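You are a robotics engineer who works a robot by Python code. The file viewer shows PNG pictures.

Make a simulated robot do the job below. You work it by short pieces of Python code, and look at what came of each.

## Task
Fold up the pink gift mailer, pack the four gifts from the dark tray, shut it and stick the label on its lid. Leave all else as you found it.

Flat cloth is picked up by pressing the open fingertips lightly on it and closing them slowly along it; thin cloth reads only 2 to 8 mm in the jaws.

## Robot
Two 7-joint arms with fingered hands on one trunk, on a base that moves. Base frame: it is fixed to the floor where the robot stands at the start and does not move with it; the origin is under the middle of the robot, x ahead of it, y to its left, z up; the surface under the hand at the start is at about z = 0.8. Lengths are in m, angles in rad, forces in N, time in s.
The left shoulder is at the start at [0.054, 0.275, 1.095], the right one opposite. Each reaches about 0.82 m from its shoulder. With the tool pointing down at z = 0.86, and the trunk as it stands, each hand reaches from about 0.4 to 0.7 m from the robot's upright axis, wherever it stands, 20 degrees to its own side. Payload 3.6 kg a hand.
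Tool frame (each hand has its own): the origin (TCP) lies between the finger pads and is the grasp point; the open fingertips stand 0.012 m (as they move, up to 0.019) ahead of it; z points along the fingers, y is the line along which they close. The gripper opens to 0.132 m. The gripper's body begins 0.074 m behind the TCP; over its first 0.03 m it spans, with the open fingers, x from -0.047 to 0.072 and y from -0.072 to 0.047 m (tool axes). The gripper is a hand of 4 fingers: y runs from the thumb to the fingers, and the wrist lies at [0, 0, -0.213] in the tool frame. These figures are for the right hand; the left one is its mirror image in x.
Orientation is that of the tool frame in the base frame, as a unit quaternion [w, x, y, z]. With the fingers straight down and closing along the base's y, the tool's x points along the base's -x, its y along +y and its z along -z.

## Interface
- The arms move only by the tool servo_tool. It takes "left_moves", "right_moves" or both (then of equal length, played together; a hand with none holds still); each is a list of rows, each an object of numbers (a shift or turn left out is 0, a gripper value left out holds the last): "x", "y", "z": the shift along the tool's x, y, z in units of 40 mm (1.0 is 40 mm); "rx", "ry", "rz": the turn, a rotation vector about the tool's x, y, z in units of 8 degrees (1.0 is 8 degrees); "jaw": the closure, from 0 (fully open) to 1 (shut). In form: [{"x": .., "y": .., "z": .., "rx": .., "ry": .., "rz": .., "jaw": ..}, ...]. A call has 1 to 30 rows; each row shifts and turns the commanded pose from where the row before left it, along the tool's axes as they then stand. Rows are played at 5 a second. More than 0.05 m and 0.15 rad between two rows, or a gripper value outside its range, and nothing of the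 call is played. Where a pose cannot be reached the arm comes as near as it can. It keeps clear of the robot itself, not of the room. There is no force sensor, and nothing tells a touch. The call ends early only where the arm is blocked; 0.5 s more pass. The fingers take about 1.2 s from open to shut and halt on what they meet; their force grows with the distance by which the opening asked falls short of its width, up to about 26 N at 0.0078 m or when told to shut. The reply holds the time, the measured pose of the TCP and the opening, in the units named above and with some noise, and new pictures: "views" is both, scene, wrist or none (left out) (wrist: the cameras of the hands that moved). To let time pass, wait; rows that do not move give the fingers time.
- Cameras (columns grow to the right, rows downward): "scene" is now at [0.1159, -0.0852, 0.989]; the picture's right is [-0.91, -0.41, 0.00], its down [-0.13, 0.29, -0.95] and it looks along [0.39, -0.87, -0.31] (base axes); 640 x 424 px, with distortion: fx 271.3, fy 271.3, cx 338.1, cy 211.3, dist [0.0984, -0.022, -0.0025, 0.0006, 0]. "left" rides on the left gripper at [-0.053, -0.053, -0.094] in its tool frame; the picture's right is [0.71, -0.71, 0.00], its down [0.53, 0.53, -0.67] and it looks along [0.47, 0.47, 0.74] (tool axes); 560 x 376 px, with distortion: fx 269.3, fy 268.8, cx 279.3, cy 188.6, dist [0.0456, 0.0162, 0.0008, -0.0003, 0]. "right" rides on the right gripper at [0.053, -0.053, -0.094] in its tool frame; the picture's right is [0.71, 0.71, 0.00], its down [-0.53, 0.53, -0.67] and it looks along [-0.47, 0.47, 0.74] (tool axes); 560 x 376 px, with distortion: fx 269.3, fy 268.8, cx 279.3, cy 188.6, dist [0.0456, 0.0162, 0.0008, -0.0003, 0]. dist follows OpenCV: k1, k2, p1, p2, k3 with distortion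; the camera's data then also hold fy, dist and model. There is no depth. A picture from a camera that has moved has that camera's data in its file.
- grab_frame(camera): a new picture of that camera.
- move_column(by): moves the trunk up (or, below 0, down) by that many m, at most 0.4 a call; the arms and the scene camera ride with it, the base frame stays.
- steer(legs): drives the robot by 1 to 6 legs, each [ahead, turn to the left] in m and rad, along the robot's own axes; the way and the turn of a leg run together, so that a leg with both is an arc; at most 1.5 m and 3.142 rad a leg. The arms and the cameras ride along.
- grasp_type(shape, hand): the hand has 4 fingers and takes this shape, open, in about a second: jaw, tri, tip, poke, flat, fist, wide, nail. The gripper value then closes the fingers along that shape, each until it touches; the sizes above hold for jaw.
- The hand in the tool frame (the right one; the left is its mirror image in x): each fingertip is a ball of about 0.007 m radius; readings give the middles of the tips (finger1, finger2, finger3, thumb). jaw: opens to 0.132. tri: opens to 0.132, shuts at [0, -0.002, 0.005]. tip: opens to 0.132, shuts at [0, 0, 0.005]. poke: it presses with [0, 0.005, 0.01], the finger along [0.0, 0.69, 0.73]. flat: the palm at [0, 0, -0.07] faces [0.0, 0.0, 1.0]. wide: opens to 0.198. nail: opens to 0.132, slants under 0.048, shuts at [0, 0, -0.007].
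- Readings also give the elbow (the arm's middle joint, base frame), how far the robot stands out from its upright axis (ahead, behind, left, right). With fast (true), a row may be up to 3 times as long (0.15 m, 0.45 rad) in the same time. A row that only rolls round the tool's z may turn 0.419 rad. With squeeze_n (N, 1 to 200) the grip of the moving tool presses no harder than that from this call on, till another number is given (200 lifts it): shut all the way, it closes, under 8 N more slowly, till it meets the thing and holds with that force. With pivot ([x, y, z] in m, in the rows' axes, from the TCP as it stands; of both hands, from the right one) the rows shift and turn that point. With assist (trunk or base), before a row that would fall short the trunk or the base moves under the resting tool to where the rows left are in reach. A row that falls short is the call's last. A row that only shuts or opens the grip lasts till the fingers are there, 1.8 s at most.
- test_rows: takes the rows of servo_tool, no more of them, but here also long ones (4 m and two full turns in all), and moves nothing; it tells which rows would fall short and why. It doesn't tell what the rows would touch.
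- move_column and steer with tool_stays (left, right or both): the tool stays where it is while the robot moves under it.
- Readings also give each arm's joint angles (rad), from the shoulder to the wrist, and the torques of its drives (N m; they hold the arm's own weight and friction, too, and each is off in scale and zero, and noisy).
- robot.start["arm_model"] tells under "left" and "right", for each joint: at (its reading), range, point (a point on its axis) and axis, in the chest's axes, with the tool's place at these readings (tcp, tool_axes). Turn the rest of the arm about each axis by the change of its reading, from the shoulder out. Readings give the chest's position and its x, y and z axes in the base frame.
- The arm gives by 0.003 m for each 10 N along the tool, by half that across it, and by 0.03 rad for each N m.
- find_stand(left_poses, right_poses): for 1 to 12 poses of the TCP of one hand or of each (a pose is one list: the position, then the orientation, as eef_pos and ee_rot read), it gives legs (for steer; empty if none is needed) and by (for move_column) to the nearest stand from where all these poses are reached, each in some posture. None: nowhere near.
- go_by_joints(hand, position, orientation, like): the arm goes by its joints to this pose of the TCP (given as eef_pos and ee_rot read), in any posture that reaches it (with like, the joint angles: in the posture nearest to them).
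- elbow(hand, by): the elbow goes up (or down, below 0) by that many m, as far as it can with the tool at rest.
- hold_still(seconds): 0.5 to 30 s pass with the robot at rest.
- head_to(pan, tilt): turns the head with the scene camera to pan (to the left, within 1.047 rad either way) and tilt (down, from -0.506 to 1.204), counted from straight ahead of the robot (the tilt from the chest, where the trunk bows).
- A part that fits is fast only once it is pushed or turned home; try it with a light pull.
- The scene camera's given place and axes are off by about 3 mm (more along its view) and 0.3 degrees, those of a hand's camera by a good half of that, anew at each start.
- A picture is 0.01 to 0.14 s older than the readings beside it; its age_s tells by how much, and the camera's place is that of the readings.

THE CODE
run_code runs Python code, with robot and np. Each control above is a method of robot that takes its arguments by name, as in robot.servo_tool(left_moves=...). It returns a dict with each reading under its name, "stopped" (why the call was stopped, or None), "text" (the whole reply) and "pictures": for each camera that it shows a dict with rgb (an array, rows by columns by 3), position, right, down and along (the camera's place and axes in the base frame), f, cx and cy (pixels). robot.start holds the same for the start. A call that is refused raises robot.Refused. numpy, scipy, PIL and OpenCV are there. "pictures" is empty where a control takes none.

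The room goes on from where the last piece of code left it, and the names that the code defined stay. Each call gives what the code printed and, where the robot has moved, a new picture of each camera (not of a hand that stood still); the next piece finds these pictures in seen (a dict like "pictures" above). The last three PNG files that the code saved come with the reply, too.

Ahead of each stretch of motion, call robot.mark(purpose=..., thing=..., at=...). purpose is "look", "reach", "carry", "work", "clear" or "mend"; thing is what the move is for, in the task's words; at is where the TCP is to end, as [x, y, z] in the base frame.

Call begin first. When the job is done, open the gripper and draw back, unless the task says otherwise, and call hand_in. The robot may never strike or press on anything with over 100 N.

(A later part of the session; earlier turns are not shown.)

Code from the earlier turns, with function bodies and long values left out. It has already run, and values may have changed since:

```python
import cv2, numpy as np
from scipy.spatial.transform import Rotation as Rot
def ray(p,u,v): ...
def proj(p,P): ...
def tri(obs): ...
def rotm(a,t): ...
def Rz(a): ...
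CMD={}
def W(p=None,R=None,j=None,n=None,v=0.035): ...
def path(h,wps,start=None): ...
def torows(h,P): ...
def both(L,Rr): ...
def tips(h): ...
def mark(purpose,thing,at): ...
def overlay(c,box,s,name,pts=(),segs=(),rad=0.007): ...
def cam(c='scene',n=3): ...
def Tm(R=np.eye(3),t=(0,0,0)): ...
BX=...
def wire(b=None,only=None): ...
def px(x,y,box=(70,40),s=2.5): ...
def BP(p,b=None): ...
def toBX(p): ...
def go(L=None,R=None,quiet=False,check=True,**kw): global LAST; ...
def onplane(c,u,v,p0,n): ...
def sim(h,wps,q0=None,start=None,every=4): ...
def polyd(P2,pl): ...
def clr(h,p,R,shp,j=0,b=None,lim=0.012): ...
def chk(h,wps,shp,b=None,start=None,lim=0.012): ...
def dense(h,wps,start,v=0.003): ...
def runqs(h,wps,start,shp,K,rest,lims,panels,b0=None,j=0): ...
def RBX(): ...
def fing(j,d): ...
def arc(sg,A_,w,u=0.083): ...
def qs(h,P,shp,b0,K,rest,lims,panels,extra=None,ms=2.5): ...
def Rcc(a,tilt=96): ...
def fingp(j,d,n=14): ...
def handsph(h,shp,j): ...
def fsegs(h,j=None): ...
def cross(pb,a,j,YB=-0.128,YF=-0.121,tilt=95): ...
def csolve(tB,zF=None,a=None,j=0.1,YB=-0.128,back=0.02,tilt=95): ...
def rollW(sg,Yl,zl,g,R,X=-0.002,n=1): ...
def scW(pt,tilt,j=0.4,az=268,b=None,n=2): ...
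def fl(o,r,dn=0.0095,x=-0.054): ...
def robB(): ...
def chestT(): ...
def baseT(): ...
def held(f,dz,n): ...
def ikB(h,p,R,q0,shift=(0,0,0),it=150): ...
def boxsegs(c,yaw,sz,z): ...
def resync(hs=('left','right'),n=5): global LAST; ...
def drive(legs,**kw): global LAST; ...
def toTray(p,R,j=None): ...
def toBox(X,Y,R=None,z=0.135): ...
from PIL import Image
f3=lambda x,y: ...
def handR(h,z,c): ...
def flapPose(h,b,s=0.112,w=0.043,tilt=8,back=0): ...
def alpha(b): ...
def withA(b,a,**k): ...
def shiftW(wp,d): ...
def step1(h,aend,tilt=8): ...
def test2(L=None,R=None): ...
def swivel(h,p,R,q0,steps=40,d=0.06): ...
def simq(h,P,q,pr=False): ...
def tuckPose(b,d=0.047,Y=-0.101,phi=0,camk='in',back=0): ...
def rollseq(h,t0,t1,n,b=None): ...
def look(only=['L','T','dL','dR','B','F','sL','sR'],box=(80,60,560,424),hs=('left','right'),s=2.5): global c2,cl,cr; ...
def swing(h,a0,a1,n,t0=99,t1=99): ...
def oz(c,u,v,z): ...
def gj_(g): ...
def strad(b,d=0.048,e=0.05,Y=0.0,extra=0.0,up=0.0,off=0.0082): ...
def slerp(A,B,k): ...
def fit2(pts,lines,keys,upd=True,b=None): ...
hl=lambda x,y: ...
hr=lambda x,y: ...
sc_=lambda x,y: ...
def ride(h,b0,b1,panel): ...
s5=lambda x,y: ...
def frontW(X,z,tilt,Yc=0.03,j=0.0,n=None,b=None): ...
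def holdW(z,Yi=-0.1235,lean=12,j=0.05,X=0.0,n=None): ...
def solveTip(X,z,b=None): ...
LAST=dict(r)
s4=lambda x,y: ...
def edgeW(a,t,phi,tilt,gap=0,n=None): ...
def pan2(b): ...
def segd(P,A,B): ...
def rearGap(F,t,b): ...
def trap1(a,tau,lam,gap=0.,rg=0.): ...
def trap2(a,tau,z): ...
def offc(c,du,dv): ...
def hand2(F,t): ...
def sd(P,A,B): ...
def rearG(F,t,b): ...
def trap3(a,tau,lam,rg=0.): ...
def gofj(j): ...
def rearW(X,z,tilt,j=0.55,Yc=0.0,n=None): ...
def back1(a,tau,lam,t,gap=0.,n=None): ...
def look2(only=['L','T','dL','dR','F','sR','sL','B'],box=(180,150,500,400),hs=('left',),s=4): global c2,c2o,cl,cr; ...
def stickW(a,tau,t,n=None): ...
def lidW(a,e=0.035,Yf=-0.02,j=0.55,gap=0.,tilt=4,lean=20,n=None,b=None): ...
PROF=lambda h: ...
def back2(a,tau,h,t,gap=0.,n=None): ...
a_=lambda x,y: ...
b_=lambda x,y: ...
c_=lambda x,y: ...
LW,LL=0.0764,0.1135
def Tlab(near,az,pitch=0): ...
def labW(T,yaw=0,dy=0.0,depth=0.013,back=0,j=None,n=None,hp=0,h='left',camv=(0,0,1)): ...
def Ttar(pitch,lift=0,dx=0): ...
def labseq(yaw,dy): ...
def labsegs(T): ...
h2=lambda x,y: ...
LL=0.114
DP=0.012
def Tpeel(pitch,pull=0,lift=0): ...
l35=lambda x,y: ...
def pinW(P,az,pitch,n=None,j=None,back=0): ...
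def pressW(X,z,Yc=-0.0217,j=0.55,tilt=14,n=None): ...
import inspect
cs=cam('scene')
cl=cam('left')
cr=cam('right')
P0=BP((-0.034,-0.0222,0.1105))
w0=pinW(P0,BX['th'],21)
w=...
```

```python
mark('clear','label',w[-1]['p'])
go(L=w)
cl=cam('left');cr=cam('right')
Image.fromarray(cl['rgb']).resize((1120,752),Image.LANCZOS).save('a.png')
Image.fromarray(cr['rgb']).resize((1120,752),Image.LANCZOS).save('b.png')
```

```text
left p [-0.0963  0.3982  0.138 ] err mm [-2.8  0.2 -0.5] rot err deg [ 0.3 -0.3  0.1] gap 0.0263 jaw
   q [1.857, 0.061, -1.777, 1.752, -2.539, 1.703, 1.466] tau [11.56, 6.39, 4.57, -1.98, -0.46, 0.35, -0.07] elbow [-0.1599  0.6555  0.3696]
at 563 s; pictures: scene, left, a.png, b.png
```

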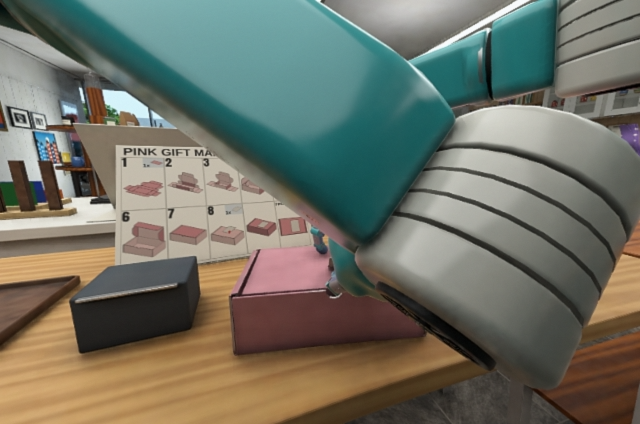

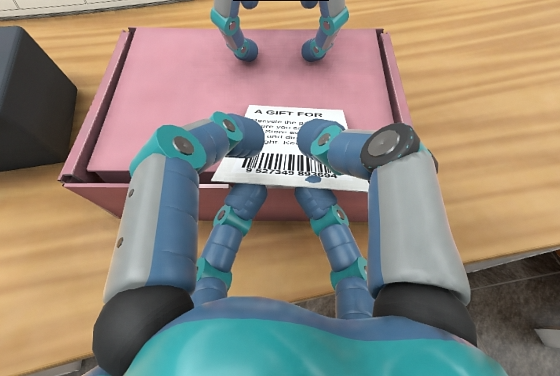

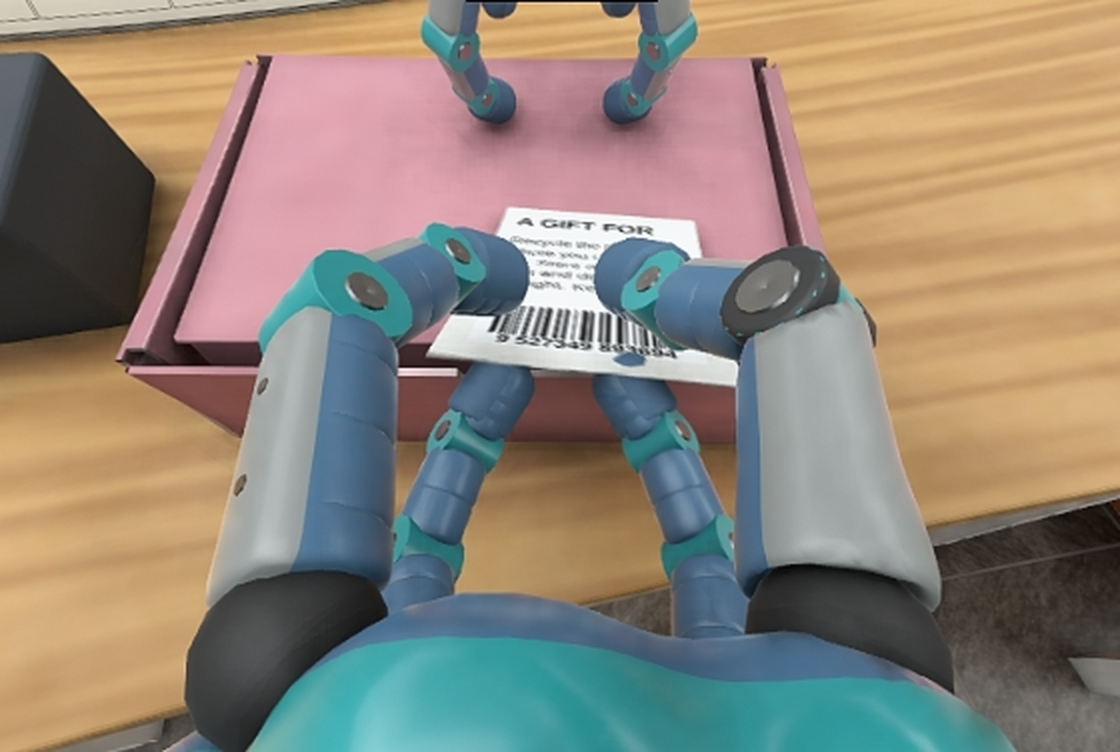

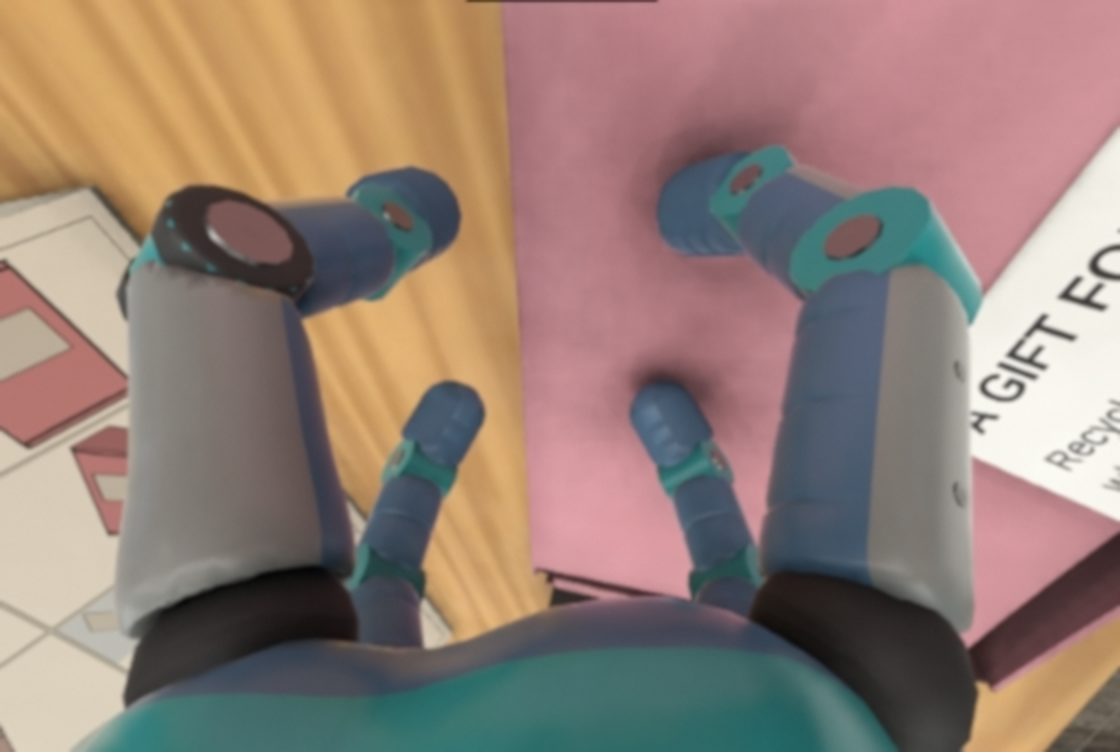

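```python
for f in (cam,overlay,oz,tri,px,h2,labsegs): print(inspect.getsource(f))
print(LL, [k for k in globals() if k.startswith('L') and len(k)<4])
print(LAST['left_fingertips'],LAST['left_finger_gap'])
print([np.round(toBX(t),4) for t in tips('left')])
def avg(c,n=6):
    cs=[cam(c) for i in range(n)];d=dict(cs[-1]);d['rgb']=np.mean([x['rgb'].astype(float) for x in cs],0).round().astype(np.uint8);return d
cl=avg('left');cr=avg('right')
Image.fromarray(cl['rgb'][80:220,190:400]).resize((1260,840),Image.LANCZOS).save('a.png')
Image.fromarray(cr['rgb'][30:376,380:560]).resize((540,1038),Image.LANCZOS).save('b.png')
```

```text
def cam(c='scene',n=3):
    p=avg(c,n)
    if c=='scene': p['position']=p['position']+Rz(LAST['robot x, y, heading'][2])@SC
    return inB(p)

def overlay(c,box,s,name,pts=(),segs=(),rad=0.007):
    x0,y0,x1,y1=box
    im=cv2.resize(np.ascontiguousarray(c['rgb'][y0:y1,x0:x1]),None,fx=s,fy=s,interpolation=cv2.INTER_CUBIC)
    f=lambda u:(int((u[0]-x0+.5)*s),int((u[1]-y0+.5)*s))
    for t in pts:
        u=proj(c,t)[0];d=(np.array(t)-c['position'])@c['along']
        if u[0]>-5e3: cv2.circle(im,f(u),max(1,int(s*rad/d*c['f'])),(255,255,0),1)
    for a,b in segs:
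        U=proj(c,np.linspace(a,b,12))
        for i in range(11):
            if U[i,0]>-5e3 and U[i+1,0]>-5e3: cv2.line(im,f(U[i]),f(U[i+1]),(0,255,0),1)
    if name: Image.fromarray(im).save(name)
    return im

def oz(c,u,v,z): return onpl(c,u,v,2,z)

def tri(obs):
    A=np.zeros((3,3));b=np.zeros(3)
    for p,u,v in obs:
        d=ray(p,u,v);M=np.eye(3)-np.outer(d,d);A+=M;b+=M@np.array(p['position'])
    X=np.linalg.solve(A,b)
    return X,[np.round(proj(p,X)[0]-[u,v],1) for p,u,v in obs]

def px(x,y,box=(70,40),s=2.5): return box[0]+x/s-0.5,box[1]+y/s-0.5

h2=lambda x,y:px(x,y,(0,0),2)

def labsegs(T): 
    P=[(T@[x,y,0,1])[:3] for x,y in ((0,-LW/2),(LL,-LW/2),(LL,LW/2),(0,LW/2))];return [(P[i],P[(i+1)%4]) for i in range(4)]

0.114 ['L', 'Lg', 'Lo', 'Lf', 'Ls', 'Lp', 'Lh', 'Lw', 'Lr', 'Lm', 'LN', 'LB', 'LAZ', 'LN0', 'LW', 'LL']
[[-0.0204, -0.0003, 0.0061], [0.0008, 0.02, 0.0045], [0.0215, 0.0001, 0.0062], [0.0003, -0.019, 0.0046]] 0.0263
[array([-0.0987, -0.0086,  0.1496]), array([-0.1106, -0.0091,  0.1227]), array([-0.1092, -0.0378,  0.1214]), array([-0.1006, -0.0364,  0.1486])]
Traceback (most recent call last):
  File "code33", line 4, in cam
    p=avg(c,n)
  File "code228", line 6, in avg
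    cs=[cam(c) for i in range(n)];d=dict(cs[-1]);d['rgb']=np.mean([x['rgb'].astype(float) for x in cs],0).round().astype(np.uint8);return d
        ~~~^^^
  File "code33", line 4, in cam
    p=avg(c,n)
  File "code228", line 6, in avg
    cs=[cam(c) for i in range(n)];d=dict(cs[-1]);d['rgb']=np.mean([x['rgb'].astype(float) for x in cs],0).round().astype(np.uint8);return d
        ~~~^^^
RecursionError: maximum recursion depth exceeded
at 563 s; pictures: none, as the robot has not moved
```

```python
def avg(c,n=3):
    ps=[robot.grab_frame(camera=c)['pictures'][c] for i in range(n)]
    d=dict(ps[-1]);d['rgb']=np.mean([np.asarray(x['rgb']).astype(float) for x in ps],0).round().astype(np.uint8)
    for k in ('position','right','down','along'): d[k]=np.mean([np.array(x[k],float) for x in ps],0)
    return d
cl=cam('left',6);cr=cam('right',6)
print({k:v for k,v in cl.items() if k!='rgb'})
Image.fromarray(cl['rgb'][80:220,190:400]).resize((1260,840),Image.LANCZOS).save('a.png')
Image.fromarray(cr['rgb'][30:376,380:560]).resize((540,1038),Image.LANCZOS).save('b.png')
```

```text
{'position': array([-0.1542,  0.4124,  0.2417]), 'right': array([-0.2554, -0.9668, -0.0067]), 'down': array([-0.8586,  0.2299, -0.4582]), 'along': array([ 0.4445, -0.1113, -0.8889]), 'f': 269.3, 'cx': 279.3, 'cy': 188.6, 'fy': 268.8, 'dist': array([ 0.0456,  0.0162,  0.0008, -0.0003,  0.    ]), 'model': 'radial', 'age_s': 0.029}
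at 563 s; pictures: a.png, b.png
```

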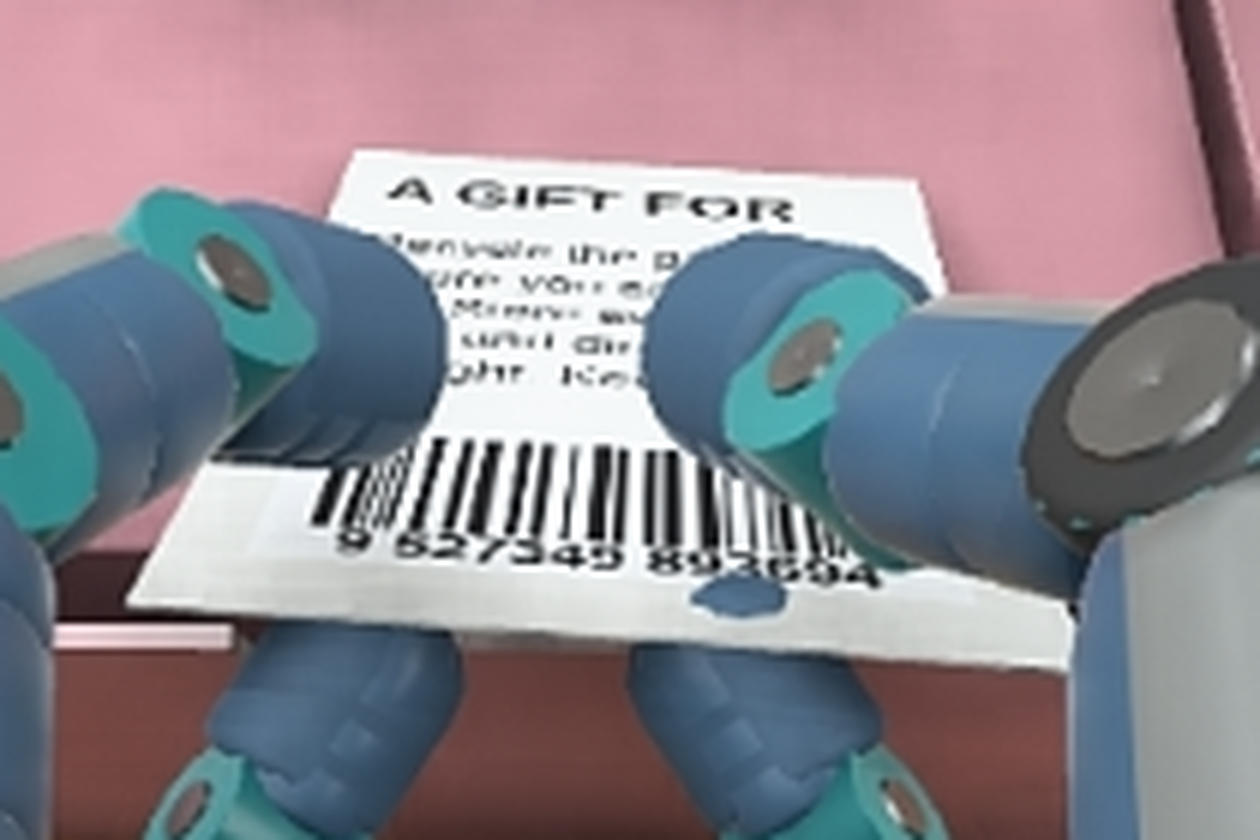

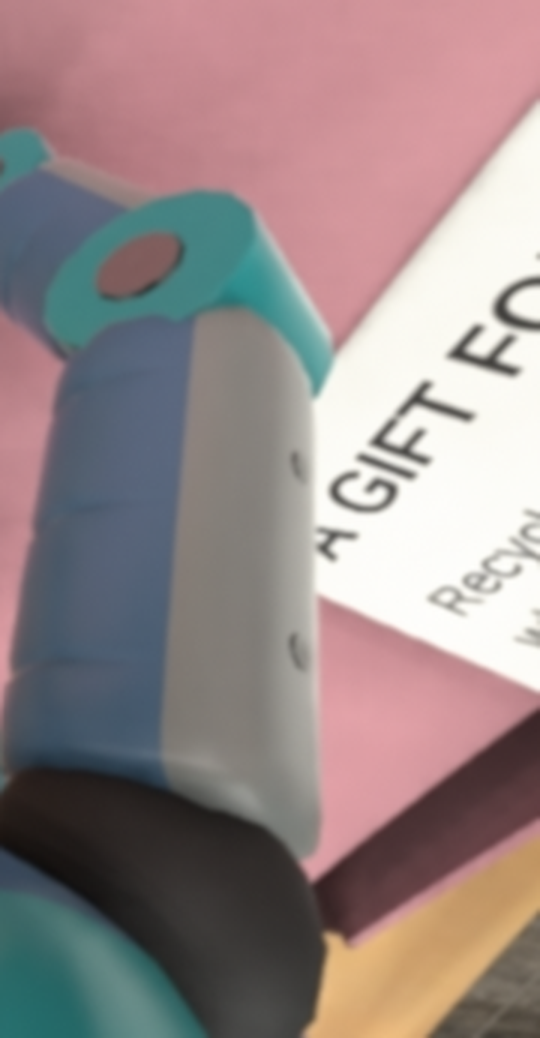

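```python
pa=lambda x,y:px(x,y,(190,80),6)
pb=lambda x,y:px(x,y,(380,30),3)
from scipy.optimize import least_squares
FLc,FRc,NLc=pa(355,148),pa(918,181),pa(127,605)
def linedist(c,A,B,uv):
    d=ray(c,*uv);n=np.cross(A-c['position'],B-c['position']);n/=np.linalg.norm(n);return (n@d)*c['f']
def corners(x):
    R_=Rz(x[3])@rotm([0,1,0],x[4])@rotm([1,0,0],x[5]);p=x[:3]
    return [p+R_@v for v in ([x[6],LW/2,0],[x[6],-LW/2,0],[0,LW/2,0],[0,-LW/2,0])]
def res(x):
    FL,FR,NL,NR=corners(x);r=[]
    r+=list(proj(cl,FL)[0]-FLc)+list(proj(cl,FR)[0]-FRc)+list(proj(cl,NL)[0]-NLc)
    r+=[linedist(cl,NL,NR,pa(1068,675)),linedist(cl,NL,NR,pa(600,641))]
    r+=[0.5*linedist(cr,FL,FR,pb(540,95)),0.5*linedist(cr,FL,FR,pb(335,355)),0.5*linedist(cr,FL,NL,pb(322,595)),0.5*linedist(cr,FL,NL,pb(535,690))]
    r+=[(x[6]-LL)*300]
    return r
x0=np.r_[BP((-0.115,-0.025,0.135)),np.radians(BX['th']),np.radians(28),0,LL]
s=least_squares(res,x0);print(np.round(s.fun,1));x=s.x
print(np.round(toBX(x[:3]),4),np.degrees(x[3])-BX['th'],np.degrees(x[4:6]),x[6])
for n_,c_ in zip('FL FR NL NR'.split(),corners(x)):print(n_,np.round(toBX(c_),4))
for z in (0.08,0.085,0.09):
    a,b=oz(cl,*FLc,z),oz(cl,*FRc,z);print(z,np.round(toBX(a),4),np.round(toBX(b),4),np.linalg.norm(a-b))
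R_=Rz(x[3])@rotm([0,1,0],x[4])@rotm([1,0,0],x[5])
print([np.round(R_.T@(t-x[:3]),4) for t in tips('left')])
```

```text
[-0.1 -0.   0.5  0.3  0.   0.3  0.1  0.1  0.2  0.1 -0.1 -0.8 -0.3]
[-0.1101 -0.0287  0.1295] -4.10591134307939 [27.4863  0.7988] 0.11312320965996239
FL [-0.007   0.0022  0.0777]
FR [-0.013  -0.074   0.0768]
NL [-0.1071  0.0094  0.1299]
NR [-0.1131 -0.0668  0.129 ]
0.08 [-0.0093  0.0018  0.08  ] [-0.0158 -0.0726  0.08  ] 0.07470451983401159
0.085 [-0.0143  0.001   0.085 ] [-0.0205 -0.0711  0.085 ] 0.0723945470500285
0.09 [-0.0192  0.0002  0.09  ] [-0.0252 -0.0696  0.09  ] 0.07008457426604553
[array([-0.0005,  0.0212,  0.0222]), array([ 0.0014,  0.0194, -0.0071]), array([ 0.0051, -0.0091, -0.0063]), array([ 0.0001, -0.0067,  0.0218])]
at 563 s; pictures: none, as the robot has not moved
```

```python
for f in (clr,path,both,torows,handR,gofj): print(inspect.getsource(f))
import types
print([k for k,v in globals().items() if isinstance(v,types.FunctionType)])
xl=x.copy()
```

```text
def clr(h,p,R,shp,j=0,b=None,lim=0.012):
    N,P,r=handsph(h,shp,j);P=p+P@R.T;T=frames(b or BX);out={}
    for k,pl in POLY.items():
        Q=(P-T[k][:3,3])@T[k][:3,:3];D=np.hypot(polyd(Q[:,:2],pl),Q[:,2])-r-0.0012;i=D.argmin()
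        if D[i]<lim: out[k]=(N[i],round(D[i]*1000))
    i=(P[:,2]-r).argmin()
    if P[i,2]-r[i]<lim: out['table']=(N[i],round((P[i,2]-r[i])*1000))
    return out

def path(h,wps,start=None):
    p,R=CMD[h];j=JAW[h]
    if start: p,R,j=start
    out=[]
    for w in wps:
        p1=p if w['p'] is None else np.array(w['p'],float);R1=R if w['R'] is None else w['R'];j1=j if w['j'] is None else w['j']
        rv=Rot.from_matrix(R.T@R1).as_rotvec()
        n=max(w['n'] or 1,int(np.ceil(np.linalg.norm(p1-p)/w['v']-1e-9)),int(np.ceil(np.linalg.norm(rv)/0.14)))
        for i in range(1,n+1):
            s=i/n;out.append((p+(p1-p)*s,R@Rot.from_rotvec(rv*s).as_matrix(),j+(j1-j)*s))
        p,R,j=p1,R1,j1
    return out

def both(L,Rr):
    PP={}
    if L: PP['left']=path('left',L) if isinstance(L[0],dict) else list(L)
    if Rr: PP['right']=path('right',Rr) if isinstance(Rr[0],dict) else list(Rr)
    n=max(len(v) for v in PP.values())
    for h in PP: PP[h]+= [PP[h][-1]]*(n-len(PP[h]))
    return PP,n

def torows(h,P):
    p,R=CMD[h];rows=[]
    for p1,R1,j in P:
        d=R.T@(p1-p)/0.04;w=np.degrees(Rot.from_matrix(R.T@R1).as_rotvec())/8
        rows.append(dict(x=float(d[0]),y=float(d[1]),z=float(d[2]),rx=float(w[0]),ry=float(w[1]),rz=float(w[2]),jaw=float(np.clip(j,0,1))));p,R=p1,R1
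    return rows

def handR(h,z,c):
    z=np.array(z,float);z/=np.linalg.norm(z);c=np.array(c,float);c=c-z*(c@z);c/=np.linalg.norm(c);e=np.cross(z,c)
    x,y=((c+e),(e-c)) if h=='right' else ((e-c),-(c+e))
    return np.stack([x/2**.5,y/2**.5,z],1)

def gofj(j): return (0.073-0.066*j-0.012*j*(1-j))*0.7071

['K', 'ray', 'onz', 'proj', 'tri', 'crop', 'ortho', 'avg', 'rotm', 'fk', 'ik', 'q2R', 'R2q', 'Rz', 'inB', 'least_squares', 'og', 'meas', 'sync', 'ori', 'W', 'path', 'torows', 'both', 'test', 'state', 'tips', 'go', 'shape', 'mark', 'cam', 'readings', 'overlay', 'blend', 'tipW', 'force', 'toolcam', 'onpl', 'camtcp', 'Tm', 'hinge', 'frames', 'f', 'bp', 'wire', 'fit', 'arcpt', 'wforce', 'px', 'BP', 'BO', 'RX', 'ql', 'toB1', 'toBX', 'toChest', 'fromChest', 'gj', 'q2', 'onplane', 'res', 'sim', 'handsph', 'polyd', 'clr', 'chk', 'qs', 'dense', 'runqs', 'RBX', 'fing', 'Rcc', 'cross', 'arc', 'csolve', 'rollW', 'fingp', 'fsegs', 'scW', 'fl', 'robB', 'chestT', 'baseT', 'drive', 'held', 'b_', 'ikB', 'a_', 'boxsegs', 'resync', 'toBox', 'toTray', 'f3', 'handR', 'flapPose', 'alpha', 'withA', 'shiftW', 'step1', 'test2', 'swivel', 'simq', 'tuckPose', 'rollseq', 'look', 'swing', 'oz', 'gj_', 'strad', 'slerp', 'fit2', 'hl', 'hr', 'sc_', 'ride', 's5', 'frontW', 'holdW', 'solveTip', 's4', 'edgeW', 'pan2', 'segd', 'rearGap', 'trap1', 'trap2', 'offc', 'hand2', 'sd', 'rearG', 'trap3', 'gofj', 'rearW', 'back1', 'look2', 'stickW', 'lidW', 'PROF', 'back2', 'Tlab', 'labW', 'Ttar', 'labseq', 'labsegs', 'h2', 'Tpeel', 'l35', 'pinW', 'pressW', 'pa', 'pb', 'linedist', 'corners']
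at 563 s; pictures: none, as the robot has not moved
```

```python
N,P,r=handsph('left','jaw',0.85)
for n_,p_,r_ in list(zip(N,P,r))[:16]: print(n_,np.round(p_,4),round(r_,4))
print(len(N),set(N))
```

```text
f1 [-0.037  0.    -0.073] 0.008
f1 [-0.0376  0.     -0.067 ] 0.008
f1 [-0.0382  0.     -0.0609] 0.008
f1 [-0.0388  0.     -0.0549] 0.008
f1 [-0.0394  0.     -0.0488] 0.008
f1 [-0.04    0.     -0.0428] 0.008
f1 [-0.0406  0.     -0.0367] 0.008
f1 [-0.0412  0.     -0.0307] 0.008
f1 [-0.0375  0.     -0.0256] 0.0065
f1 [-0.0338  0.     -0.0205] 0.0065
f1 [-0.0301  0.     -0.0154] 0.0065
f1 [-0.0265  0.     -0.0103] 0.0065
f1 [-0.0228  0.     -0.0052] 0.0075
f1 [-0.0191  0.     -0.0001] 0.0075
f1tip [-0.0154  0.      0.005 ] 0.0075
f2 [ 0.     0.037 -0.073] 0.008
161 {'th', 'f1', 'cam', 'f2', 'f3tip', 'thtip', 'f3', 'f1tip', 'body', 'f2tip'}
at 563 s; pictures: none, as the robot has not moved
```

```python
def hh(wl,jl,wr,jr):
    Nl,Pl,rl=handsph('left','jaw',jl);Nr,Pr,rr=handsph('right','jaw',jr)
    Pl=wl['p']+Pl@wl['R'].T;Pr=wr['p']+Pr@wr['R'].T
    D=np.linalg.norm(Pl[:,None]-Pr[None],axis=2)-rl[:,None]-rr[None];i,k=np.unravel_index(D.argmin(),D.shape)
    return (Nl[i],Nr[k],round(D[i,k]*1000))
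def ballW(Pb,az,pitch,j=None,n=None,back=0):
    # Pb: box coords of the midpoint of the four fingertip balls
    Rl=Rz(np.radians(BX['th']+az))@rotm([0,1,0],np.radians(pitch));z=Rl[:,0]
    return W(BP(Pb)-z*(0.005+back),handR('left',z,Rl[:,2]),j=j,n=n)
for pitch in (15,21,27,33):
  for zp in (0.096,0.100,0.104,0.108):
    wl=ballW((-0.041,-0.022,zp),0,pitch);wl2=ballW((-0.041,-0.022,zp+0.005),0,pitch)
    c1=clr('left',wl['p'],wl['R'],'jaw',1.0,None,0.02);c2=clr('left',wl2['p'],wl2['R'],'jaw',0.88,None,0.02)
    print(pitch,zp,{k:v[1] for k,v in c1.items() if k in 'LFT'},{k:v[1] for k,v in c2.items() if k in 'LFT'},[ (Xf,hh(wl2,0.88,pressW(Xf,0.0865,j=0.6,tilt=0),0.6)) for Xf in (0.01,0.0,-0.01)])
for Xf in (0.02,0.01,0.0,-0.01):
    print(Xf,test2(R=[pressW(0.04,0.11,j=0.6,tilt=10),pressW(Xf,0.11,j=0.6,tilt=0),pressW(Xf,0.08,j=0.6,tilt=0)]))
print(gofj(0.6),gofj(0.55),gofj(0.65))
```

```text
15 0.096 {'F': -6, 'L': 0, 'T': 0} {'F': -6, 'L': 1, 'T': 1} [(0.01, ('thtip', 'f1', 30)), (0.0, ('thtip', 'f1', 22)), (-0.01, ('thtip', 'f1', 14))]
15 0.1 {'F': -2, 'L': 4, 'T': 4} {'F': -2, 'L': 5, 'T': 5} [(0.01, ('thtip', 'f1', 28)), (0.0, ('thtip', 'f1', 22)), (-0.01, ('thtip', 'f1', 15))]
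15 0.104 {'F': 2, 'L': 8, 'T': 8} {'F': 2, 'L': 8, 'T': 8} [(0.01, ('thtip', 'f1', 28)), (0.0, ('thtip', 'f1', 21)), (-0.01, ('th', 'f1', 15))]
15 0.108 {'F': 6, 'L': 12, 'T': 12} {'F': 6, 'L': 12, 'T': 12} [(0.01, ('thtip', 'f1', 27)), (0.0, ('thtip', 'f1', 20)), (-0.01, ('th', 'f1', 14))]
21 0.096 {'F': -2, 'L': 3, 'T': 3} {'F': -1, 'L': 4, 'T': 4} [(0.01, ('thtip', 'f1', 29)), (0.0, ('thtip', 'f1', 21)), (-0.01, ('thtip', 'f1', 14))]
21 0.1 {'F': 2, 'L': 7, 'T': 7} {'F': 3, 'L': 8, 'T': 8} [(0.01, ('thtip', 'f1', 28)), (0.0, ('th', 'f1', 21)), (-0.01, ('th', 'f1', 14))]
21 0.104 {'F': 6, 'L': 11, 'T': 11} {'F': 7, 'L': 12, 'T': 12} [(0.01, ('thtip', 'f1', 27)), (0.0, ('thtip', 'f1', 20)), (-0.01, ('th', 'f1', 14))]
21 0.108 {'F': 10, 'L': 15, 'T': 15} {'F': 10, 'L': 16, 'T': 16} [(0.01, ('thtip', 'f1', 27)), (0.0, ('thtip', 'f1', 20)), (-0.01, ('th', 'f1', 14))]
27 0.096 {'F': 2, 'L': 5, 'T': 6} {'F': 3, 'L': 6, 'T': 7} [(0.01, ('th', 'f1', 28)), (0.0, ('th', 'f1', 20)), (-0.01, ('thtip', 'f1', 13))]
27 0.1 {'F': 6, 'L': 9, 'T': 10} {'F': 7, 'L': 10, 'T': 11} [(0.01, ('thtip', 'f1', 27)), (0.0, ('th', 'f1', 20)), (-0.01, ('th', 'f1', 13))]
27 0.104 {'F': 10, 'L': 13, 'T': 14} {'F': 11, 'L': 14, 'T': 15} [(0.01, ('thtip', 'f1', 26)), (0.0, ('th', 'f1', 19)), (-0.01, ('th', 'f1', 13))]
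27 0.108 {'F': 14, 'L': 17, 'T': 18} {'F': 15, 'L': 18, 'T': 19} [(0.01, ('thtip', 'f1', 26)), (0.0, ('thtip', 'f1', 19)), (-0.01, ('th', 'f1', 13))]
33 0.096 {'F': 7, 'L': 5, 'T': 9} {'F': 8, 'L': 6, 'T': 10} [(0.01, ('th', 'f1', 27)), (0.0, ('th', 'f1', 19)), (-0.01, ('th', 'f1', 12))]
33 0.1 {'F': 11, 'L': 9, 'T': 13} {'F': 12, 'L': 10, 'T': 13} [(0.01, ('th', 'f1', 26)), (0.0, ('th', 'f1', 18)), (-0.01, ('th', 'f1', 12))]
33 0.104 {'F': 15, 'L': 13, 'T': 17} {'F': 16, 'L': 14, 'T': 17} [(0.01, ('th', 'f1', 26)), (0.0, ('th', 'f1', 18)), (-0.01, ('th', 'f1', 11))]
33 0.108 {'F': 19, 'L': 17} {'F': 20, 'L': 18} [(0.01, ('thtip', 'f1', 25)), (0.0, ('th', 'f1', 18)), (-0.01, ('th', 'f1', 11))]
0.02 every row is in reach
0.01 every row is in reach
0.0 every row is in reach
-0.01 every row is in reach
0.02158069199999999 0.023850482999999992 0.019353326999999997
at 563 s; pictures: scene
```

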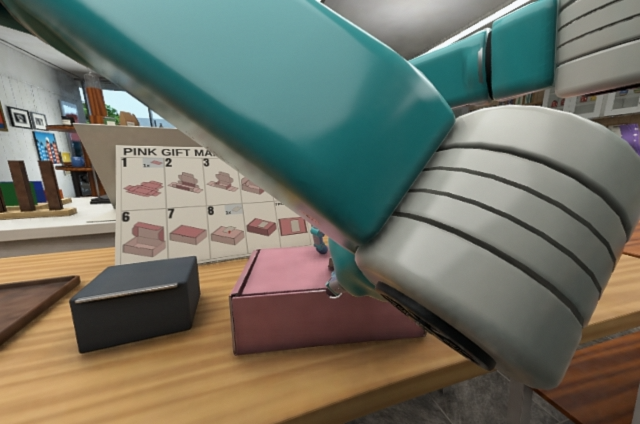

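```python
p0,R0=CMD['left'];bv=lambda j:np.array([gofj(j)/0.7071,0,0.005])
b0=p0+R0@bv(0.8);R1=ballW((0,0,0),-3,27)['R']
Lr=[]
for s_ in (0.25,0.5,0.75,1.0):
    j=0.8+0.2*s_;R_=R0@Rot.from_rotvec(Rot.from_matrix(R0.T@R1).as_rotvec()*min(1,s_*1.34)).as_matrix()
    Lr.append((b0+RBX()@[0.003*s_,0,0]-R_@bv(j),R_,j))
Lr+= [Lr[-1]]*2
Rw=[pressW(0.051,0.10,n=2),pressW(0.012,0.125,j=0.6,tilt=0,n=4)]
print(test2(L=Lr,R=Rw));chk('left',Lr,'jaw',lim=0.015)
mark('mend','label',Lr[-1][0])
go(L=Lr,R=Rw,squeeze_n=6)
print(LAST['left_fingertips'],[np.round(toBX(t),4) for t in tips('left')])
cl=cam('left',4);cr=cam('right',4)
Image.fromarray(cl['rgb'][60:220,170:410]).resize((1200,800),Image.LANCZOS).save('a.png')
```

```text
every row is in reach
left p [-0.0962  0.3902  0.1313] err mm [-1.8 -0.   0. ] rot err deg [ 0.  -0.2  0.2] gap 0.0149 jaw
   q [1.887, 0.099, -1.752, 1.759, -2.464, 1.583, 1.424] tau [11.22, 6.98, 4.35, -1.86, -0.47, 0.42, -0.04] elbow [-0.1535  0.6614  0.3794]
right p [0.0434 0.362  0.1325] err mm [ 1.1 -0.7  2.5] rot err deg [ 0.3 -0.1 -0.2] gap 0.0529 jaw
   q [1.686, 0.318, -1.384, 0.672, -1.436, 1.555, 1.485] tau [17.36, 5.01, 3.48, -1.12, 0.07, -0.03, -0.05] elbow [-0.2303  0.2667  0.3463]
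[[-0.0092, 0.0001, 0.0015], [-0.0008, 0.0086, 0.0026], [0.0083, 0.0006, 0.0015], [0.0001, -0.0084, 0.0027]] [array([-0.1029, -0.0242,  0.1364]), array([-0.1073, -0.0239,  0.1252]), array([-0.1092, -0.0359,  0.125 ]), array([-0.1027, -0.0368,  0.1353])]
at 565 s; pictures: scene, right, left, a.png
```

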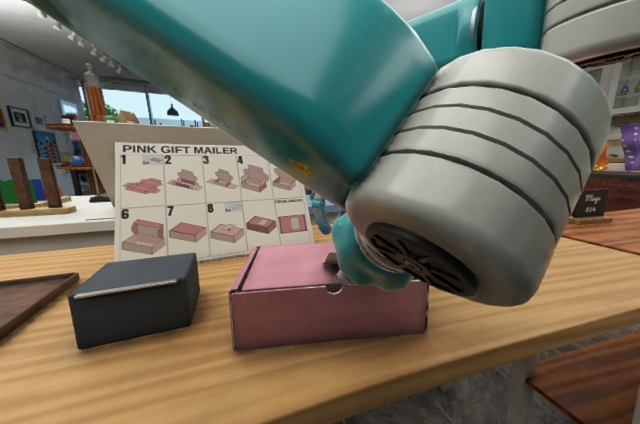

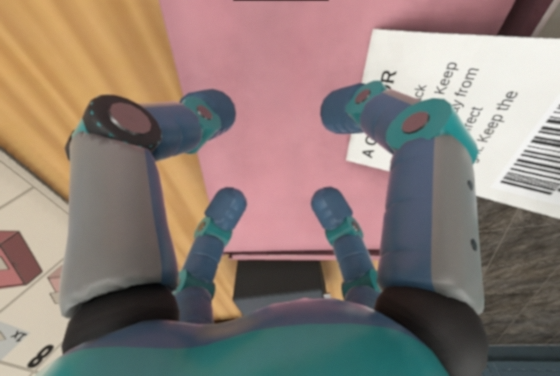

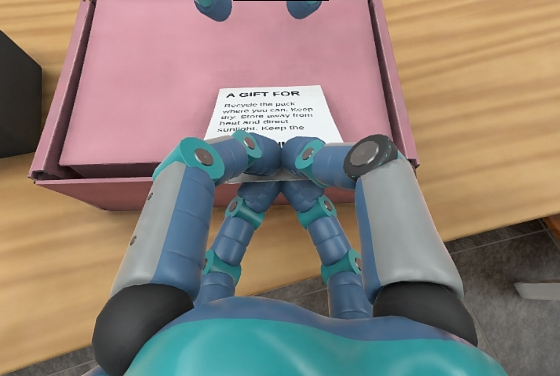

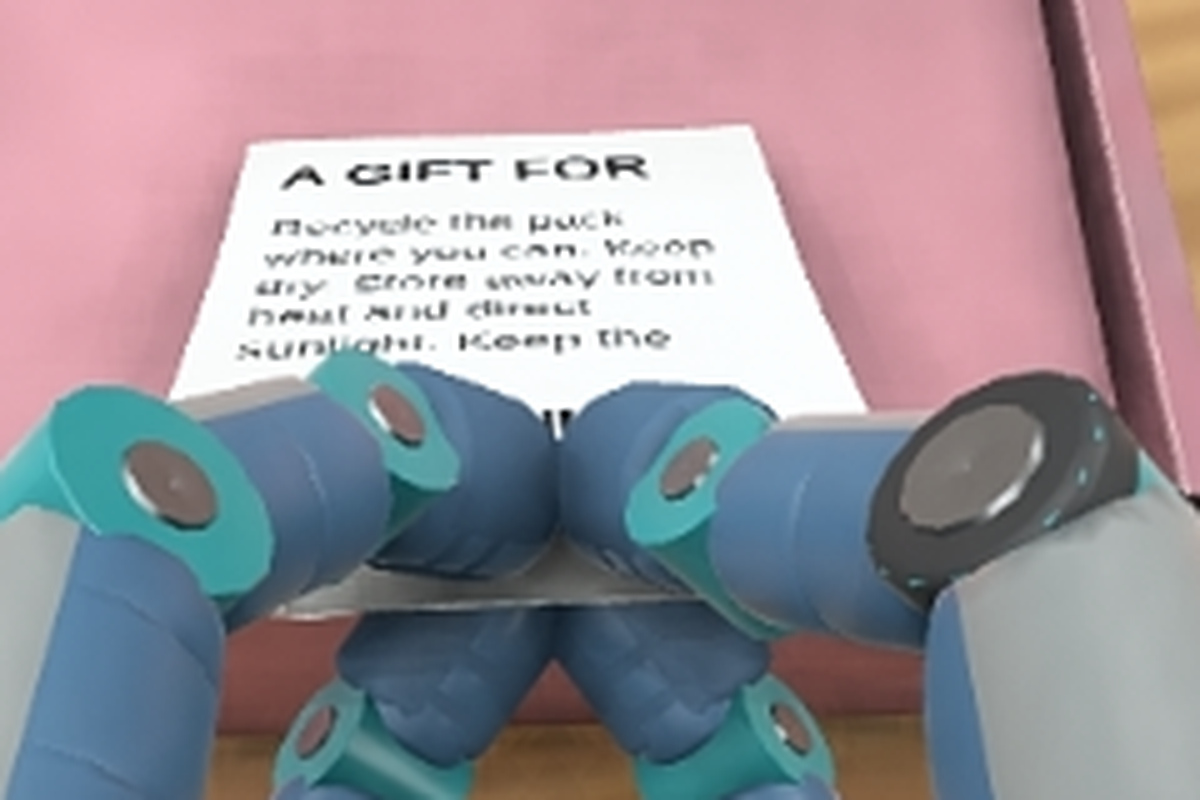

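```python
def fitlab(ptsL,linesL,ptsR,linesR,x0,wR=0.5,bend=False):
    nm={'FL':0,'FR':1,'NL':2,'NR':3}
    def res(x):
        C=corners(x);r=[]
        for c,pts,lines,w_ in ((cl,ptsL,linesL,1),(cr,ptsR,linesR,wR)):
            for k,uv in pts: r+=list(w_*(proj(c,C[nm[k]])[0]-uv))
            for a,b,uv in lines: r.append(w_*linedist(c,C[nm[a]],C[nm[b]],uv))
        return r+[(x[6]-LL)*500]
    s=least_squares(res,x0);x=s.x;print(np.round(s.fun,1))
    print('near',np.round(toBX(x[:3]),4),'yaw',np.degrees(x[3])-BX['th'],'pitch,roll',np.degrees(x[4:6]),x[6])
    for n_,c_ in zip('FL FR NL NR'.split(),corners(x)):print(n_,np.round(toBX(c_),4))
    R_=Rz(x[3])@rotm([0,1,0],x[4])@rotm([1,0,0],x[5]);print([np.round(R_.T@(t-x[:3]),4) for t in tips('left')])
    return x,Tm(R_,x[:3])
pa=lambda x,y:px(x,y,(170,60),5)
xl,Tl=fitlab([('FL',pa(248,145)),('FR',pa(750,124))],[('NL','NR',pa(290,619)),('NL','NR',pa(690,600)),('FL','NL',pa(168,398)),('FR','NR',pa(866,412))],
  [('FR',(374,29)),('FL',(346,159.5))],[('FR','NR',(555,38)),('FL','NL',(555,233))],xl)
Image.fromarray(np.vstack([overlay(cl,(100,0,460,240),3,None,segs=labsegs(Tl)+wire(only=['L','F'])),overlay(cr,(200,0,560,280),3,None,segs=labsegs(Tl)+wire(only=['L','F']))])).save('a.png')
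```

```text
[ 0.3  0.3  1.1  0.6  0.3 -0.3 -2.1  0.6 -0.3  0.4 -0.4  0.2 -1.4  4.3 -0. ]
near [-0.1111 -0.0256  0.1316] yaw -0.705203005422856 pitch,roll [28.3324 -0.687 ] 0.11396714331125123
FL [-0.0105  0.0113  0.0772]
FR [-0.011  -0.0651  0.078 ]
NL [-0.1108  0.0125  0.1312]
NR [-0.1113 -0.0638  0.132 ]
[array([0.0049, 0.0015, 0.0081]), array([ 0.0064,  0.0019, -0.0039]), array([ 0.0049, -0.0101, -0.005 ]), array([ 0.0057, -0.0111,  0.0071])]
at 565 s; pictures: a.png
```

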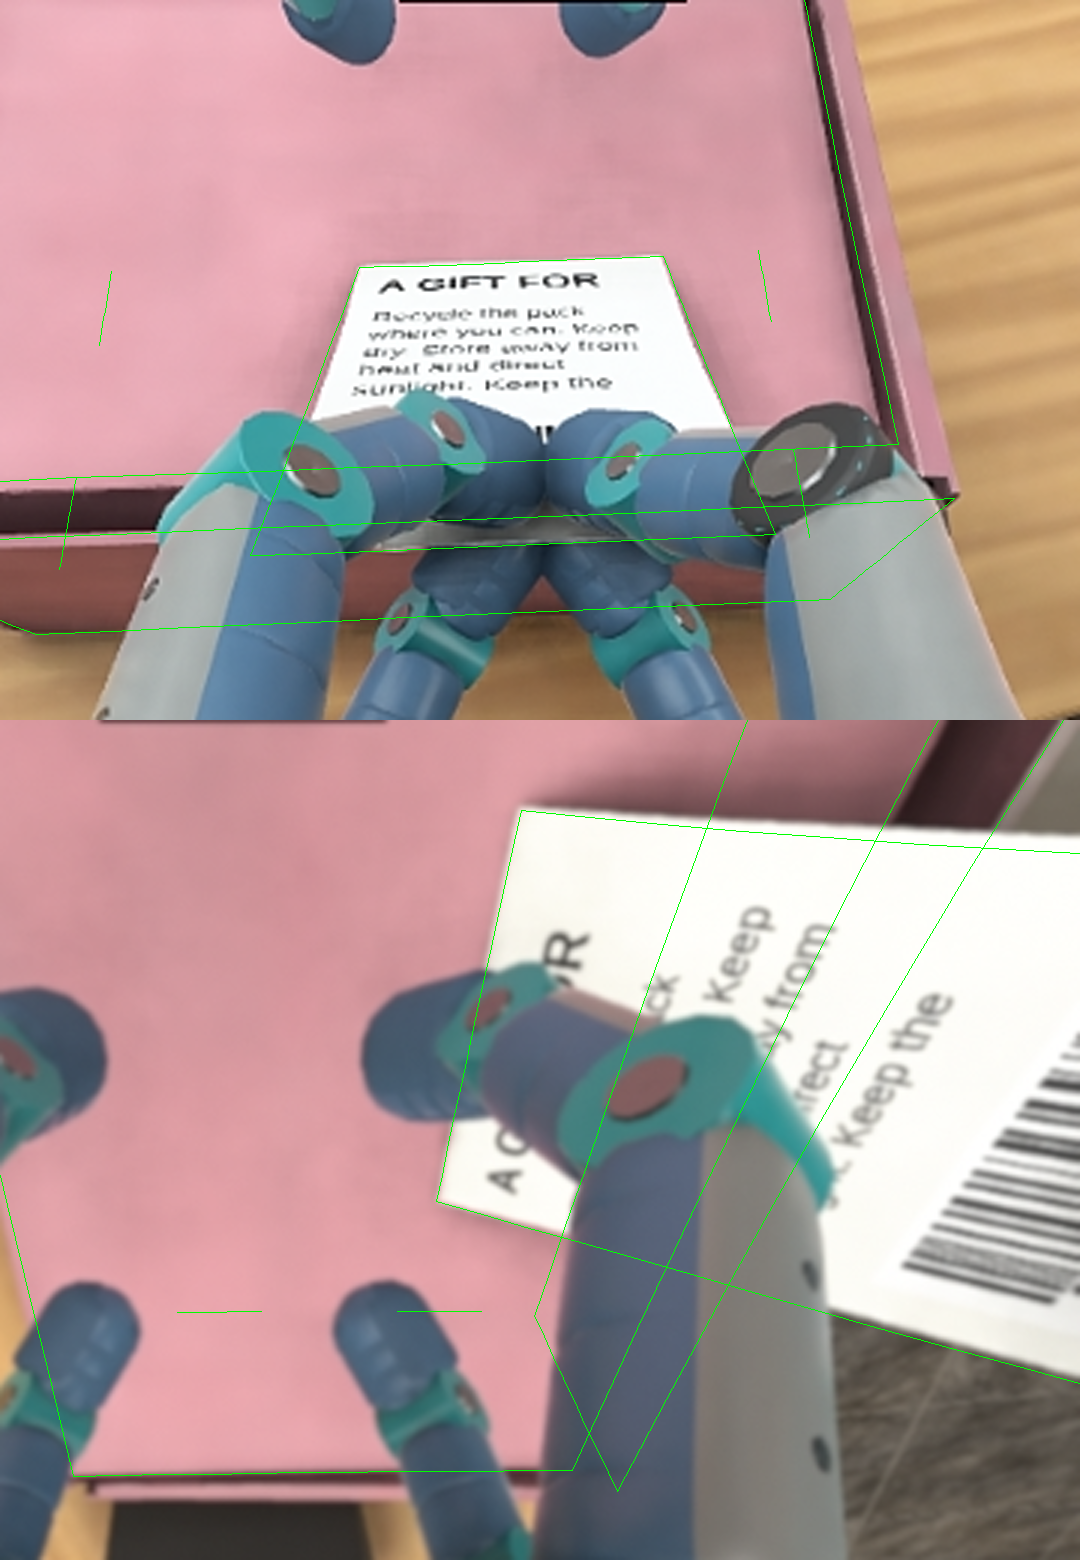

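```python
Tcmd=Tm(CMD['left'][1],CMD['left'][0]);LREL=np.linalg.inv(Tl)@Tcmd
def labP(P,pitch,yaw=0,n=None,j=None):
    Rl=Rz(np.radians(BX['th']+yaw))@rotm([0,1,0],np.radians(pitch));T=Tm(Rl,BP(P)-Rl@[0.0055,0,0])@LREL
    return W(T[:3,3],T[:3,:3],j=j,n=n)
w=[labP((-0.098,-0.025,0.133),23,n=2),labP((-0.040,-0.022,0.126),22,n=4),labP((-0.039,-0.022,0.119),21.5,n=2)]
w4=[labP((-0.0405,-0.022,0.110),24,n=2),labP((-0.041,-0.022,0.102),27,n=2)]
print(test2(L=w+w4));chk('left',w+w4,'jaw',lim=0.012)
wr=dict(p=CMD['right'][0],R=CMD['right'][1])
print([hh(a,1,wr,0.6) for a in w+w4])
mark('carry','label',w4[-1]['p'])
go(L=w)
cl=cam('left',4);cr=cam('right',4)
S=labsegs(Ttar(0))+wire(only=['L','F'])
Image.fromarray(np.vstack([overlay(cl,(100,0,460,240),3,None,segs=S),overlay(cr,(130,0,560,280),2.512,None,segs=S)[:,:1080]])).save('a.png')
```

```text
every row is in reach
left 10 [-0.04  -0.026  0.108] {'F': ('f3', 11)}
left 11 [-0.041 -0.026  0.104] {'F': ('f3', 8), 'L': ('f3', 10), 'T': ('f3', 11)}
[('thtip', 'f1', 79), ('thtip', 'f1', 29), ('thtip', 'f1', 30), ('thtip', 'f1tip', 33), ('thtip', 'f1tip', 36)]
left p [-0.0307  0.3773  0.12  ] err mm [-2.   0.6 -1.2] rot err deg [0.  0.2 0.3] gap 0.011 jaw
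   q [1.841, 0.084, -1.855, 1.564, -2.597, 1.468, 1.393] tau [12.48, 6.07, 4.02, -2.34, -0.54, 0.32, 0.03] elbow [-0.1518  0.6641  0.3613]
at 567 s; pictures: scene, left, a.png
```

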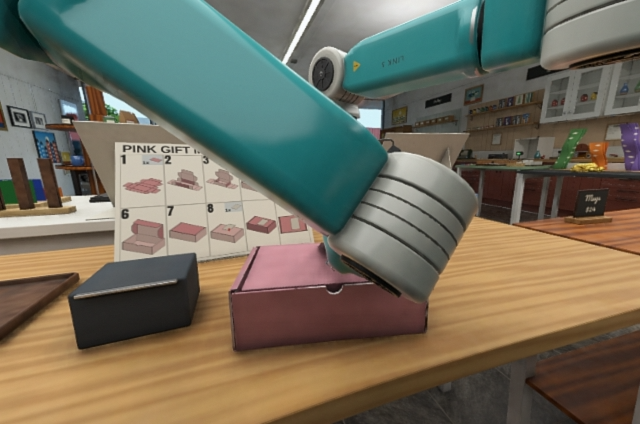

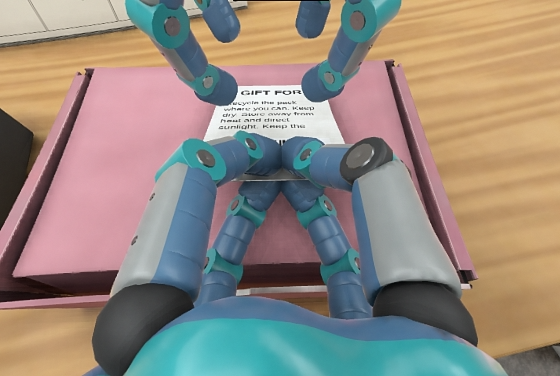

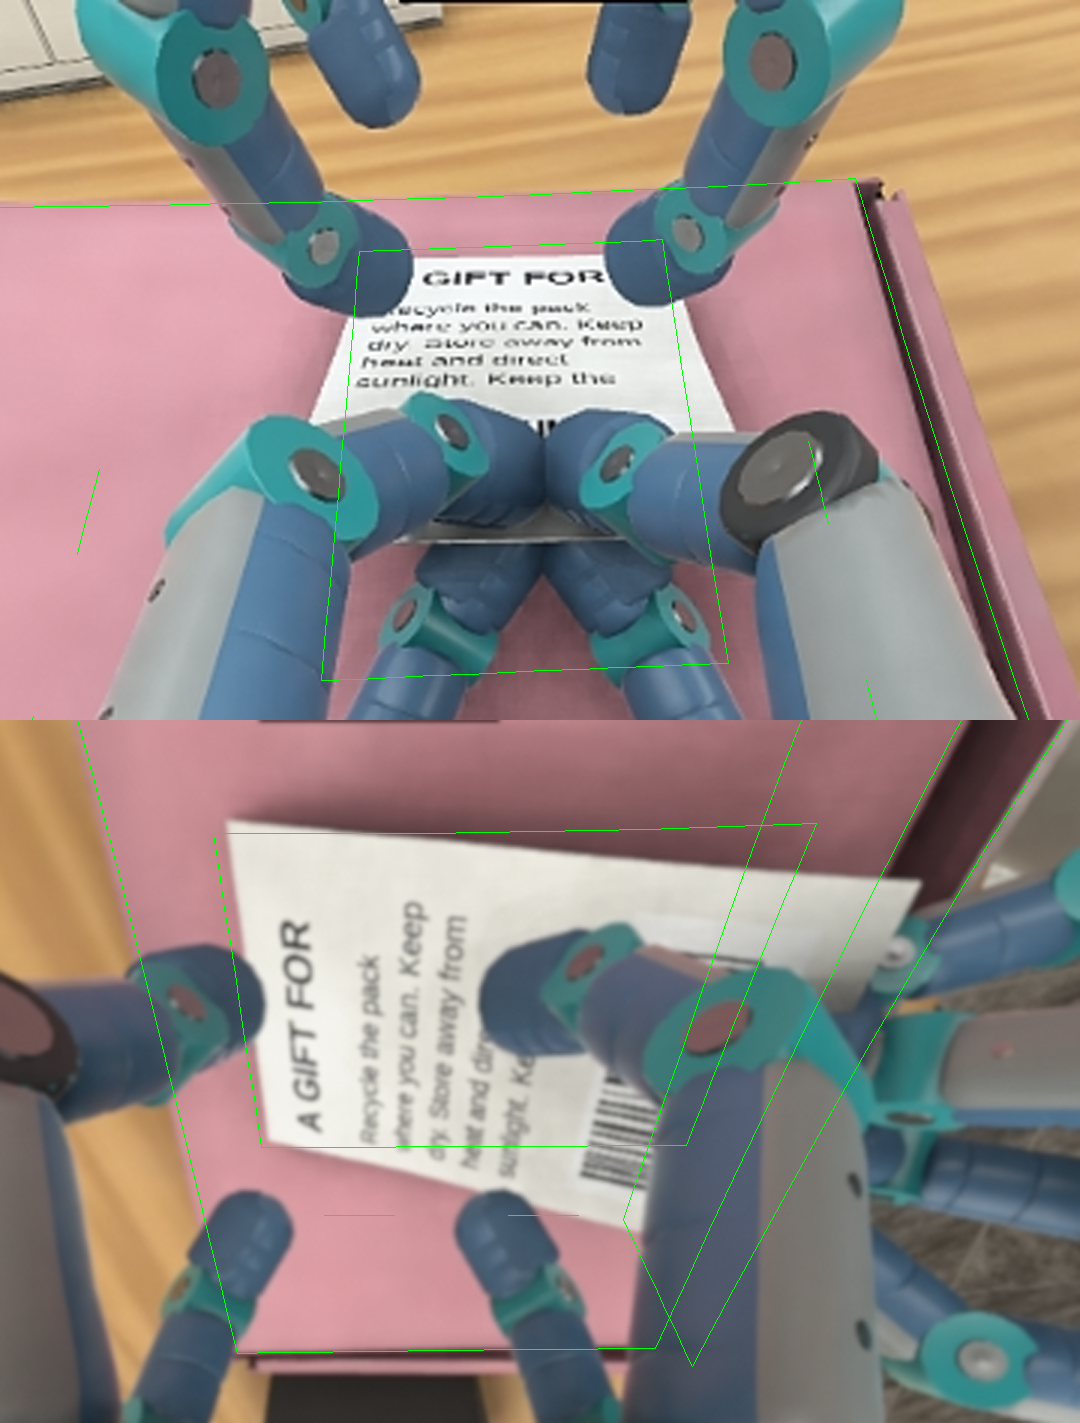

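```python
w4=[labP((-0.0395,-0.022,0.111),24,yaw=1.3,n=2),labP((-0.039,-0.022,0.103),27,yaw=1.3,n=2)]
Rw=[pressW(0.009,0.120,j=0.6,tilt=0,n=2),pressW(0.008,0.100,j=0.6,tilt=0,n=3),pressW(0.008,0.087,j=0.6,tilt=0,n=3),pressW(0.008,0.079,j=0.6,tilt=0,n=3)]
print(test2(L=w4,R=Rw))
mark('work','label',Rw[-1]['p'])
go(L=w4,R=Rw)
print([np.round(toBX(t),4) for t in tips('right')]);print([np.round(toBX(t),4) for t in tips('left')])
def lk():
    global cl,cr
    cl=cam('left',4);cr=cam('right',4)
    Image.fromarray(cl['rgb'][0:260,100:460]).resize((1260,910),Image.LANCZOS).save('a.png')
    Image.fromarray(cr['rgb'][0:300,130:560]).resize((1290,900),Image.LANCZOS).save('b.png')
lk()
```

```text
every row is in reach
left p [-0.029   0.3776  0.1034] err mm [-0.5  1.1 -1.8] rot err deg [ 0.1 -0.1  0. ] gap 0.011 jaw
   q [1.812, 0.086, -1.829, 1.524, -2.531, 1.417, 1.344] tau [14.1, 5.66, 5.41, -2.6, -1.1, 0.49, -0.02] elbow [-0.1493  0.6674  0.3507]
right p [0.0404 0.3634 0.0923] err mm [ 1.9 -0.3  8.3] rot err deg [ 0.3 -0.1 -0.2] gap 0.0537 jaw
   q [1.625, 0.311, -1.403, 0.703, -1.459, 1.491, 1.506] tau [11.4, 2.09, 1.75, -0.95, 0.01, -0.81, -0.01] elbow [-0.231   0.2617  0.3276]
[array([ 0.0087, -0.0447,  0.0871]), array([0.0083, 0.0018, 0.0868]), array([0.0551, 0.0016, 0.0867]), array([ 0.0552, -0.0441,  0.0872])]
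[array([-0.0341, -0.02  ,  0.108 ]), array([-0.0383, -0.0196,  0.0966]), array([-0.0389, -0.0312,  0.0968]), array([-0.0348, -0.0317,  0.1071])]
at 570 s; pictures: scene, right, left, a.png, b.png
```

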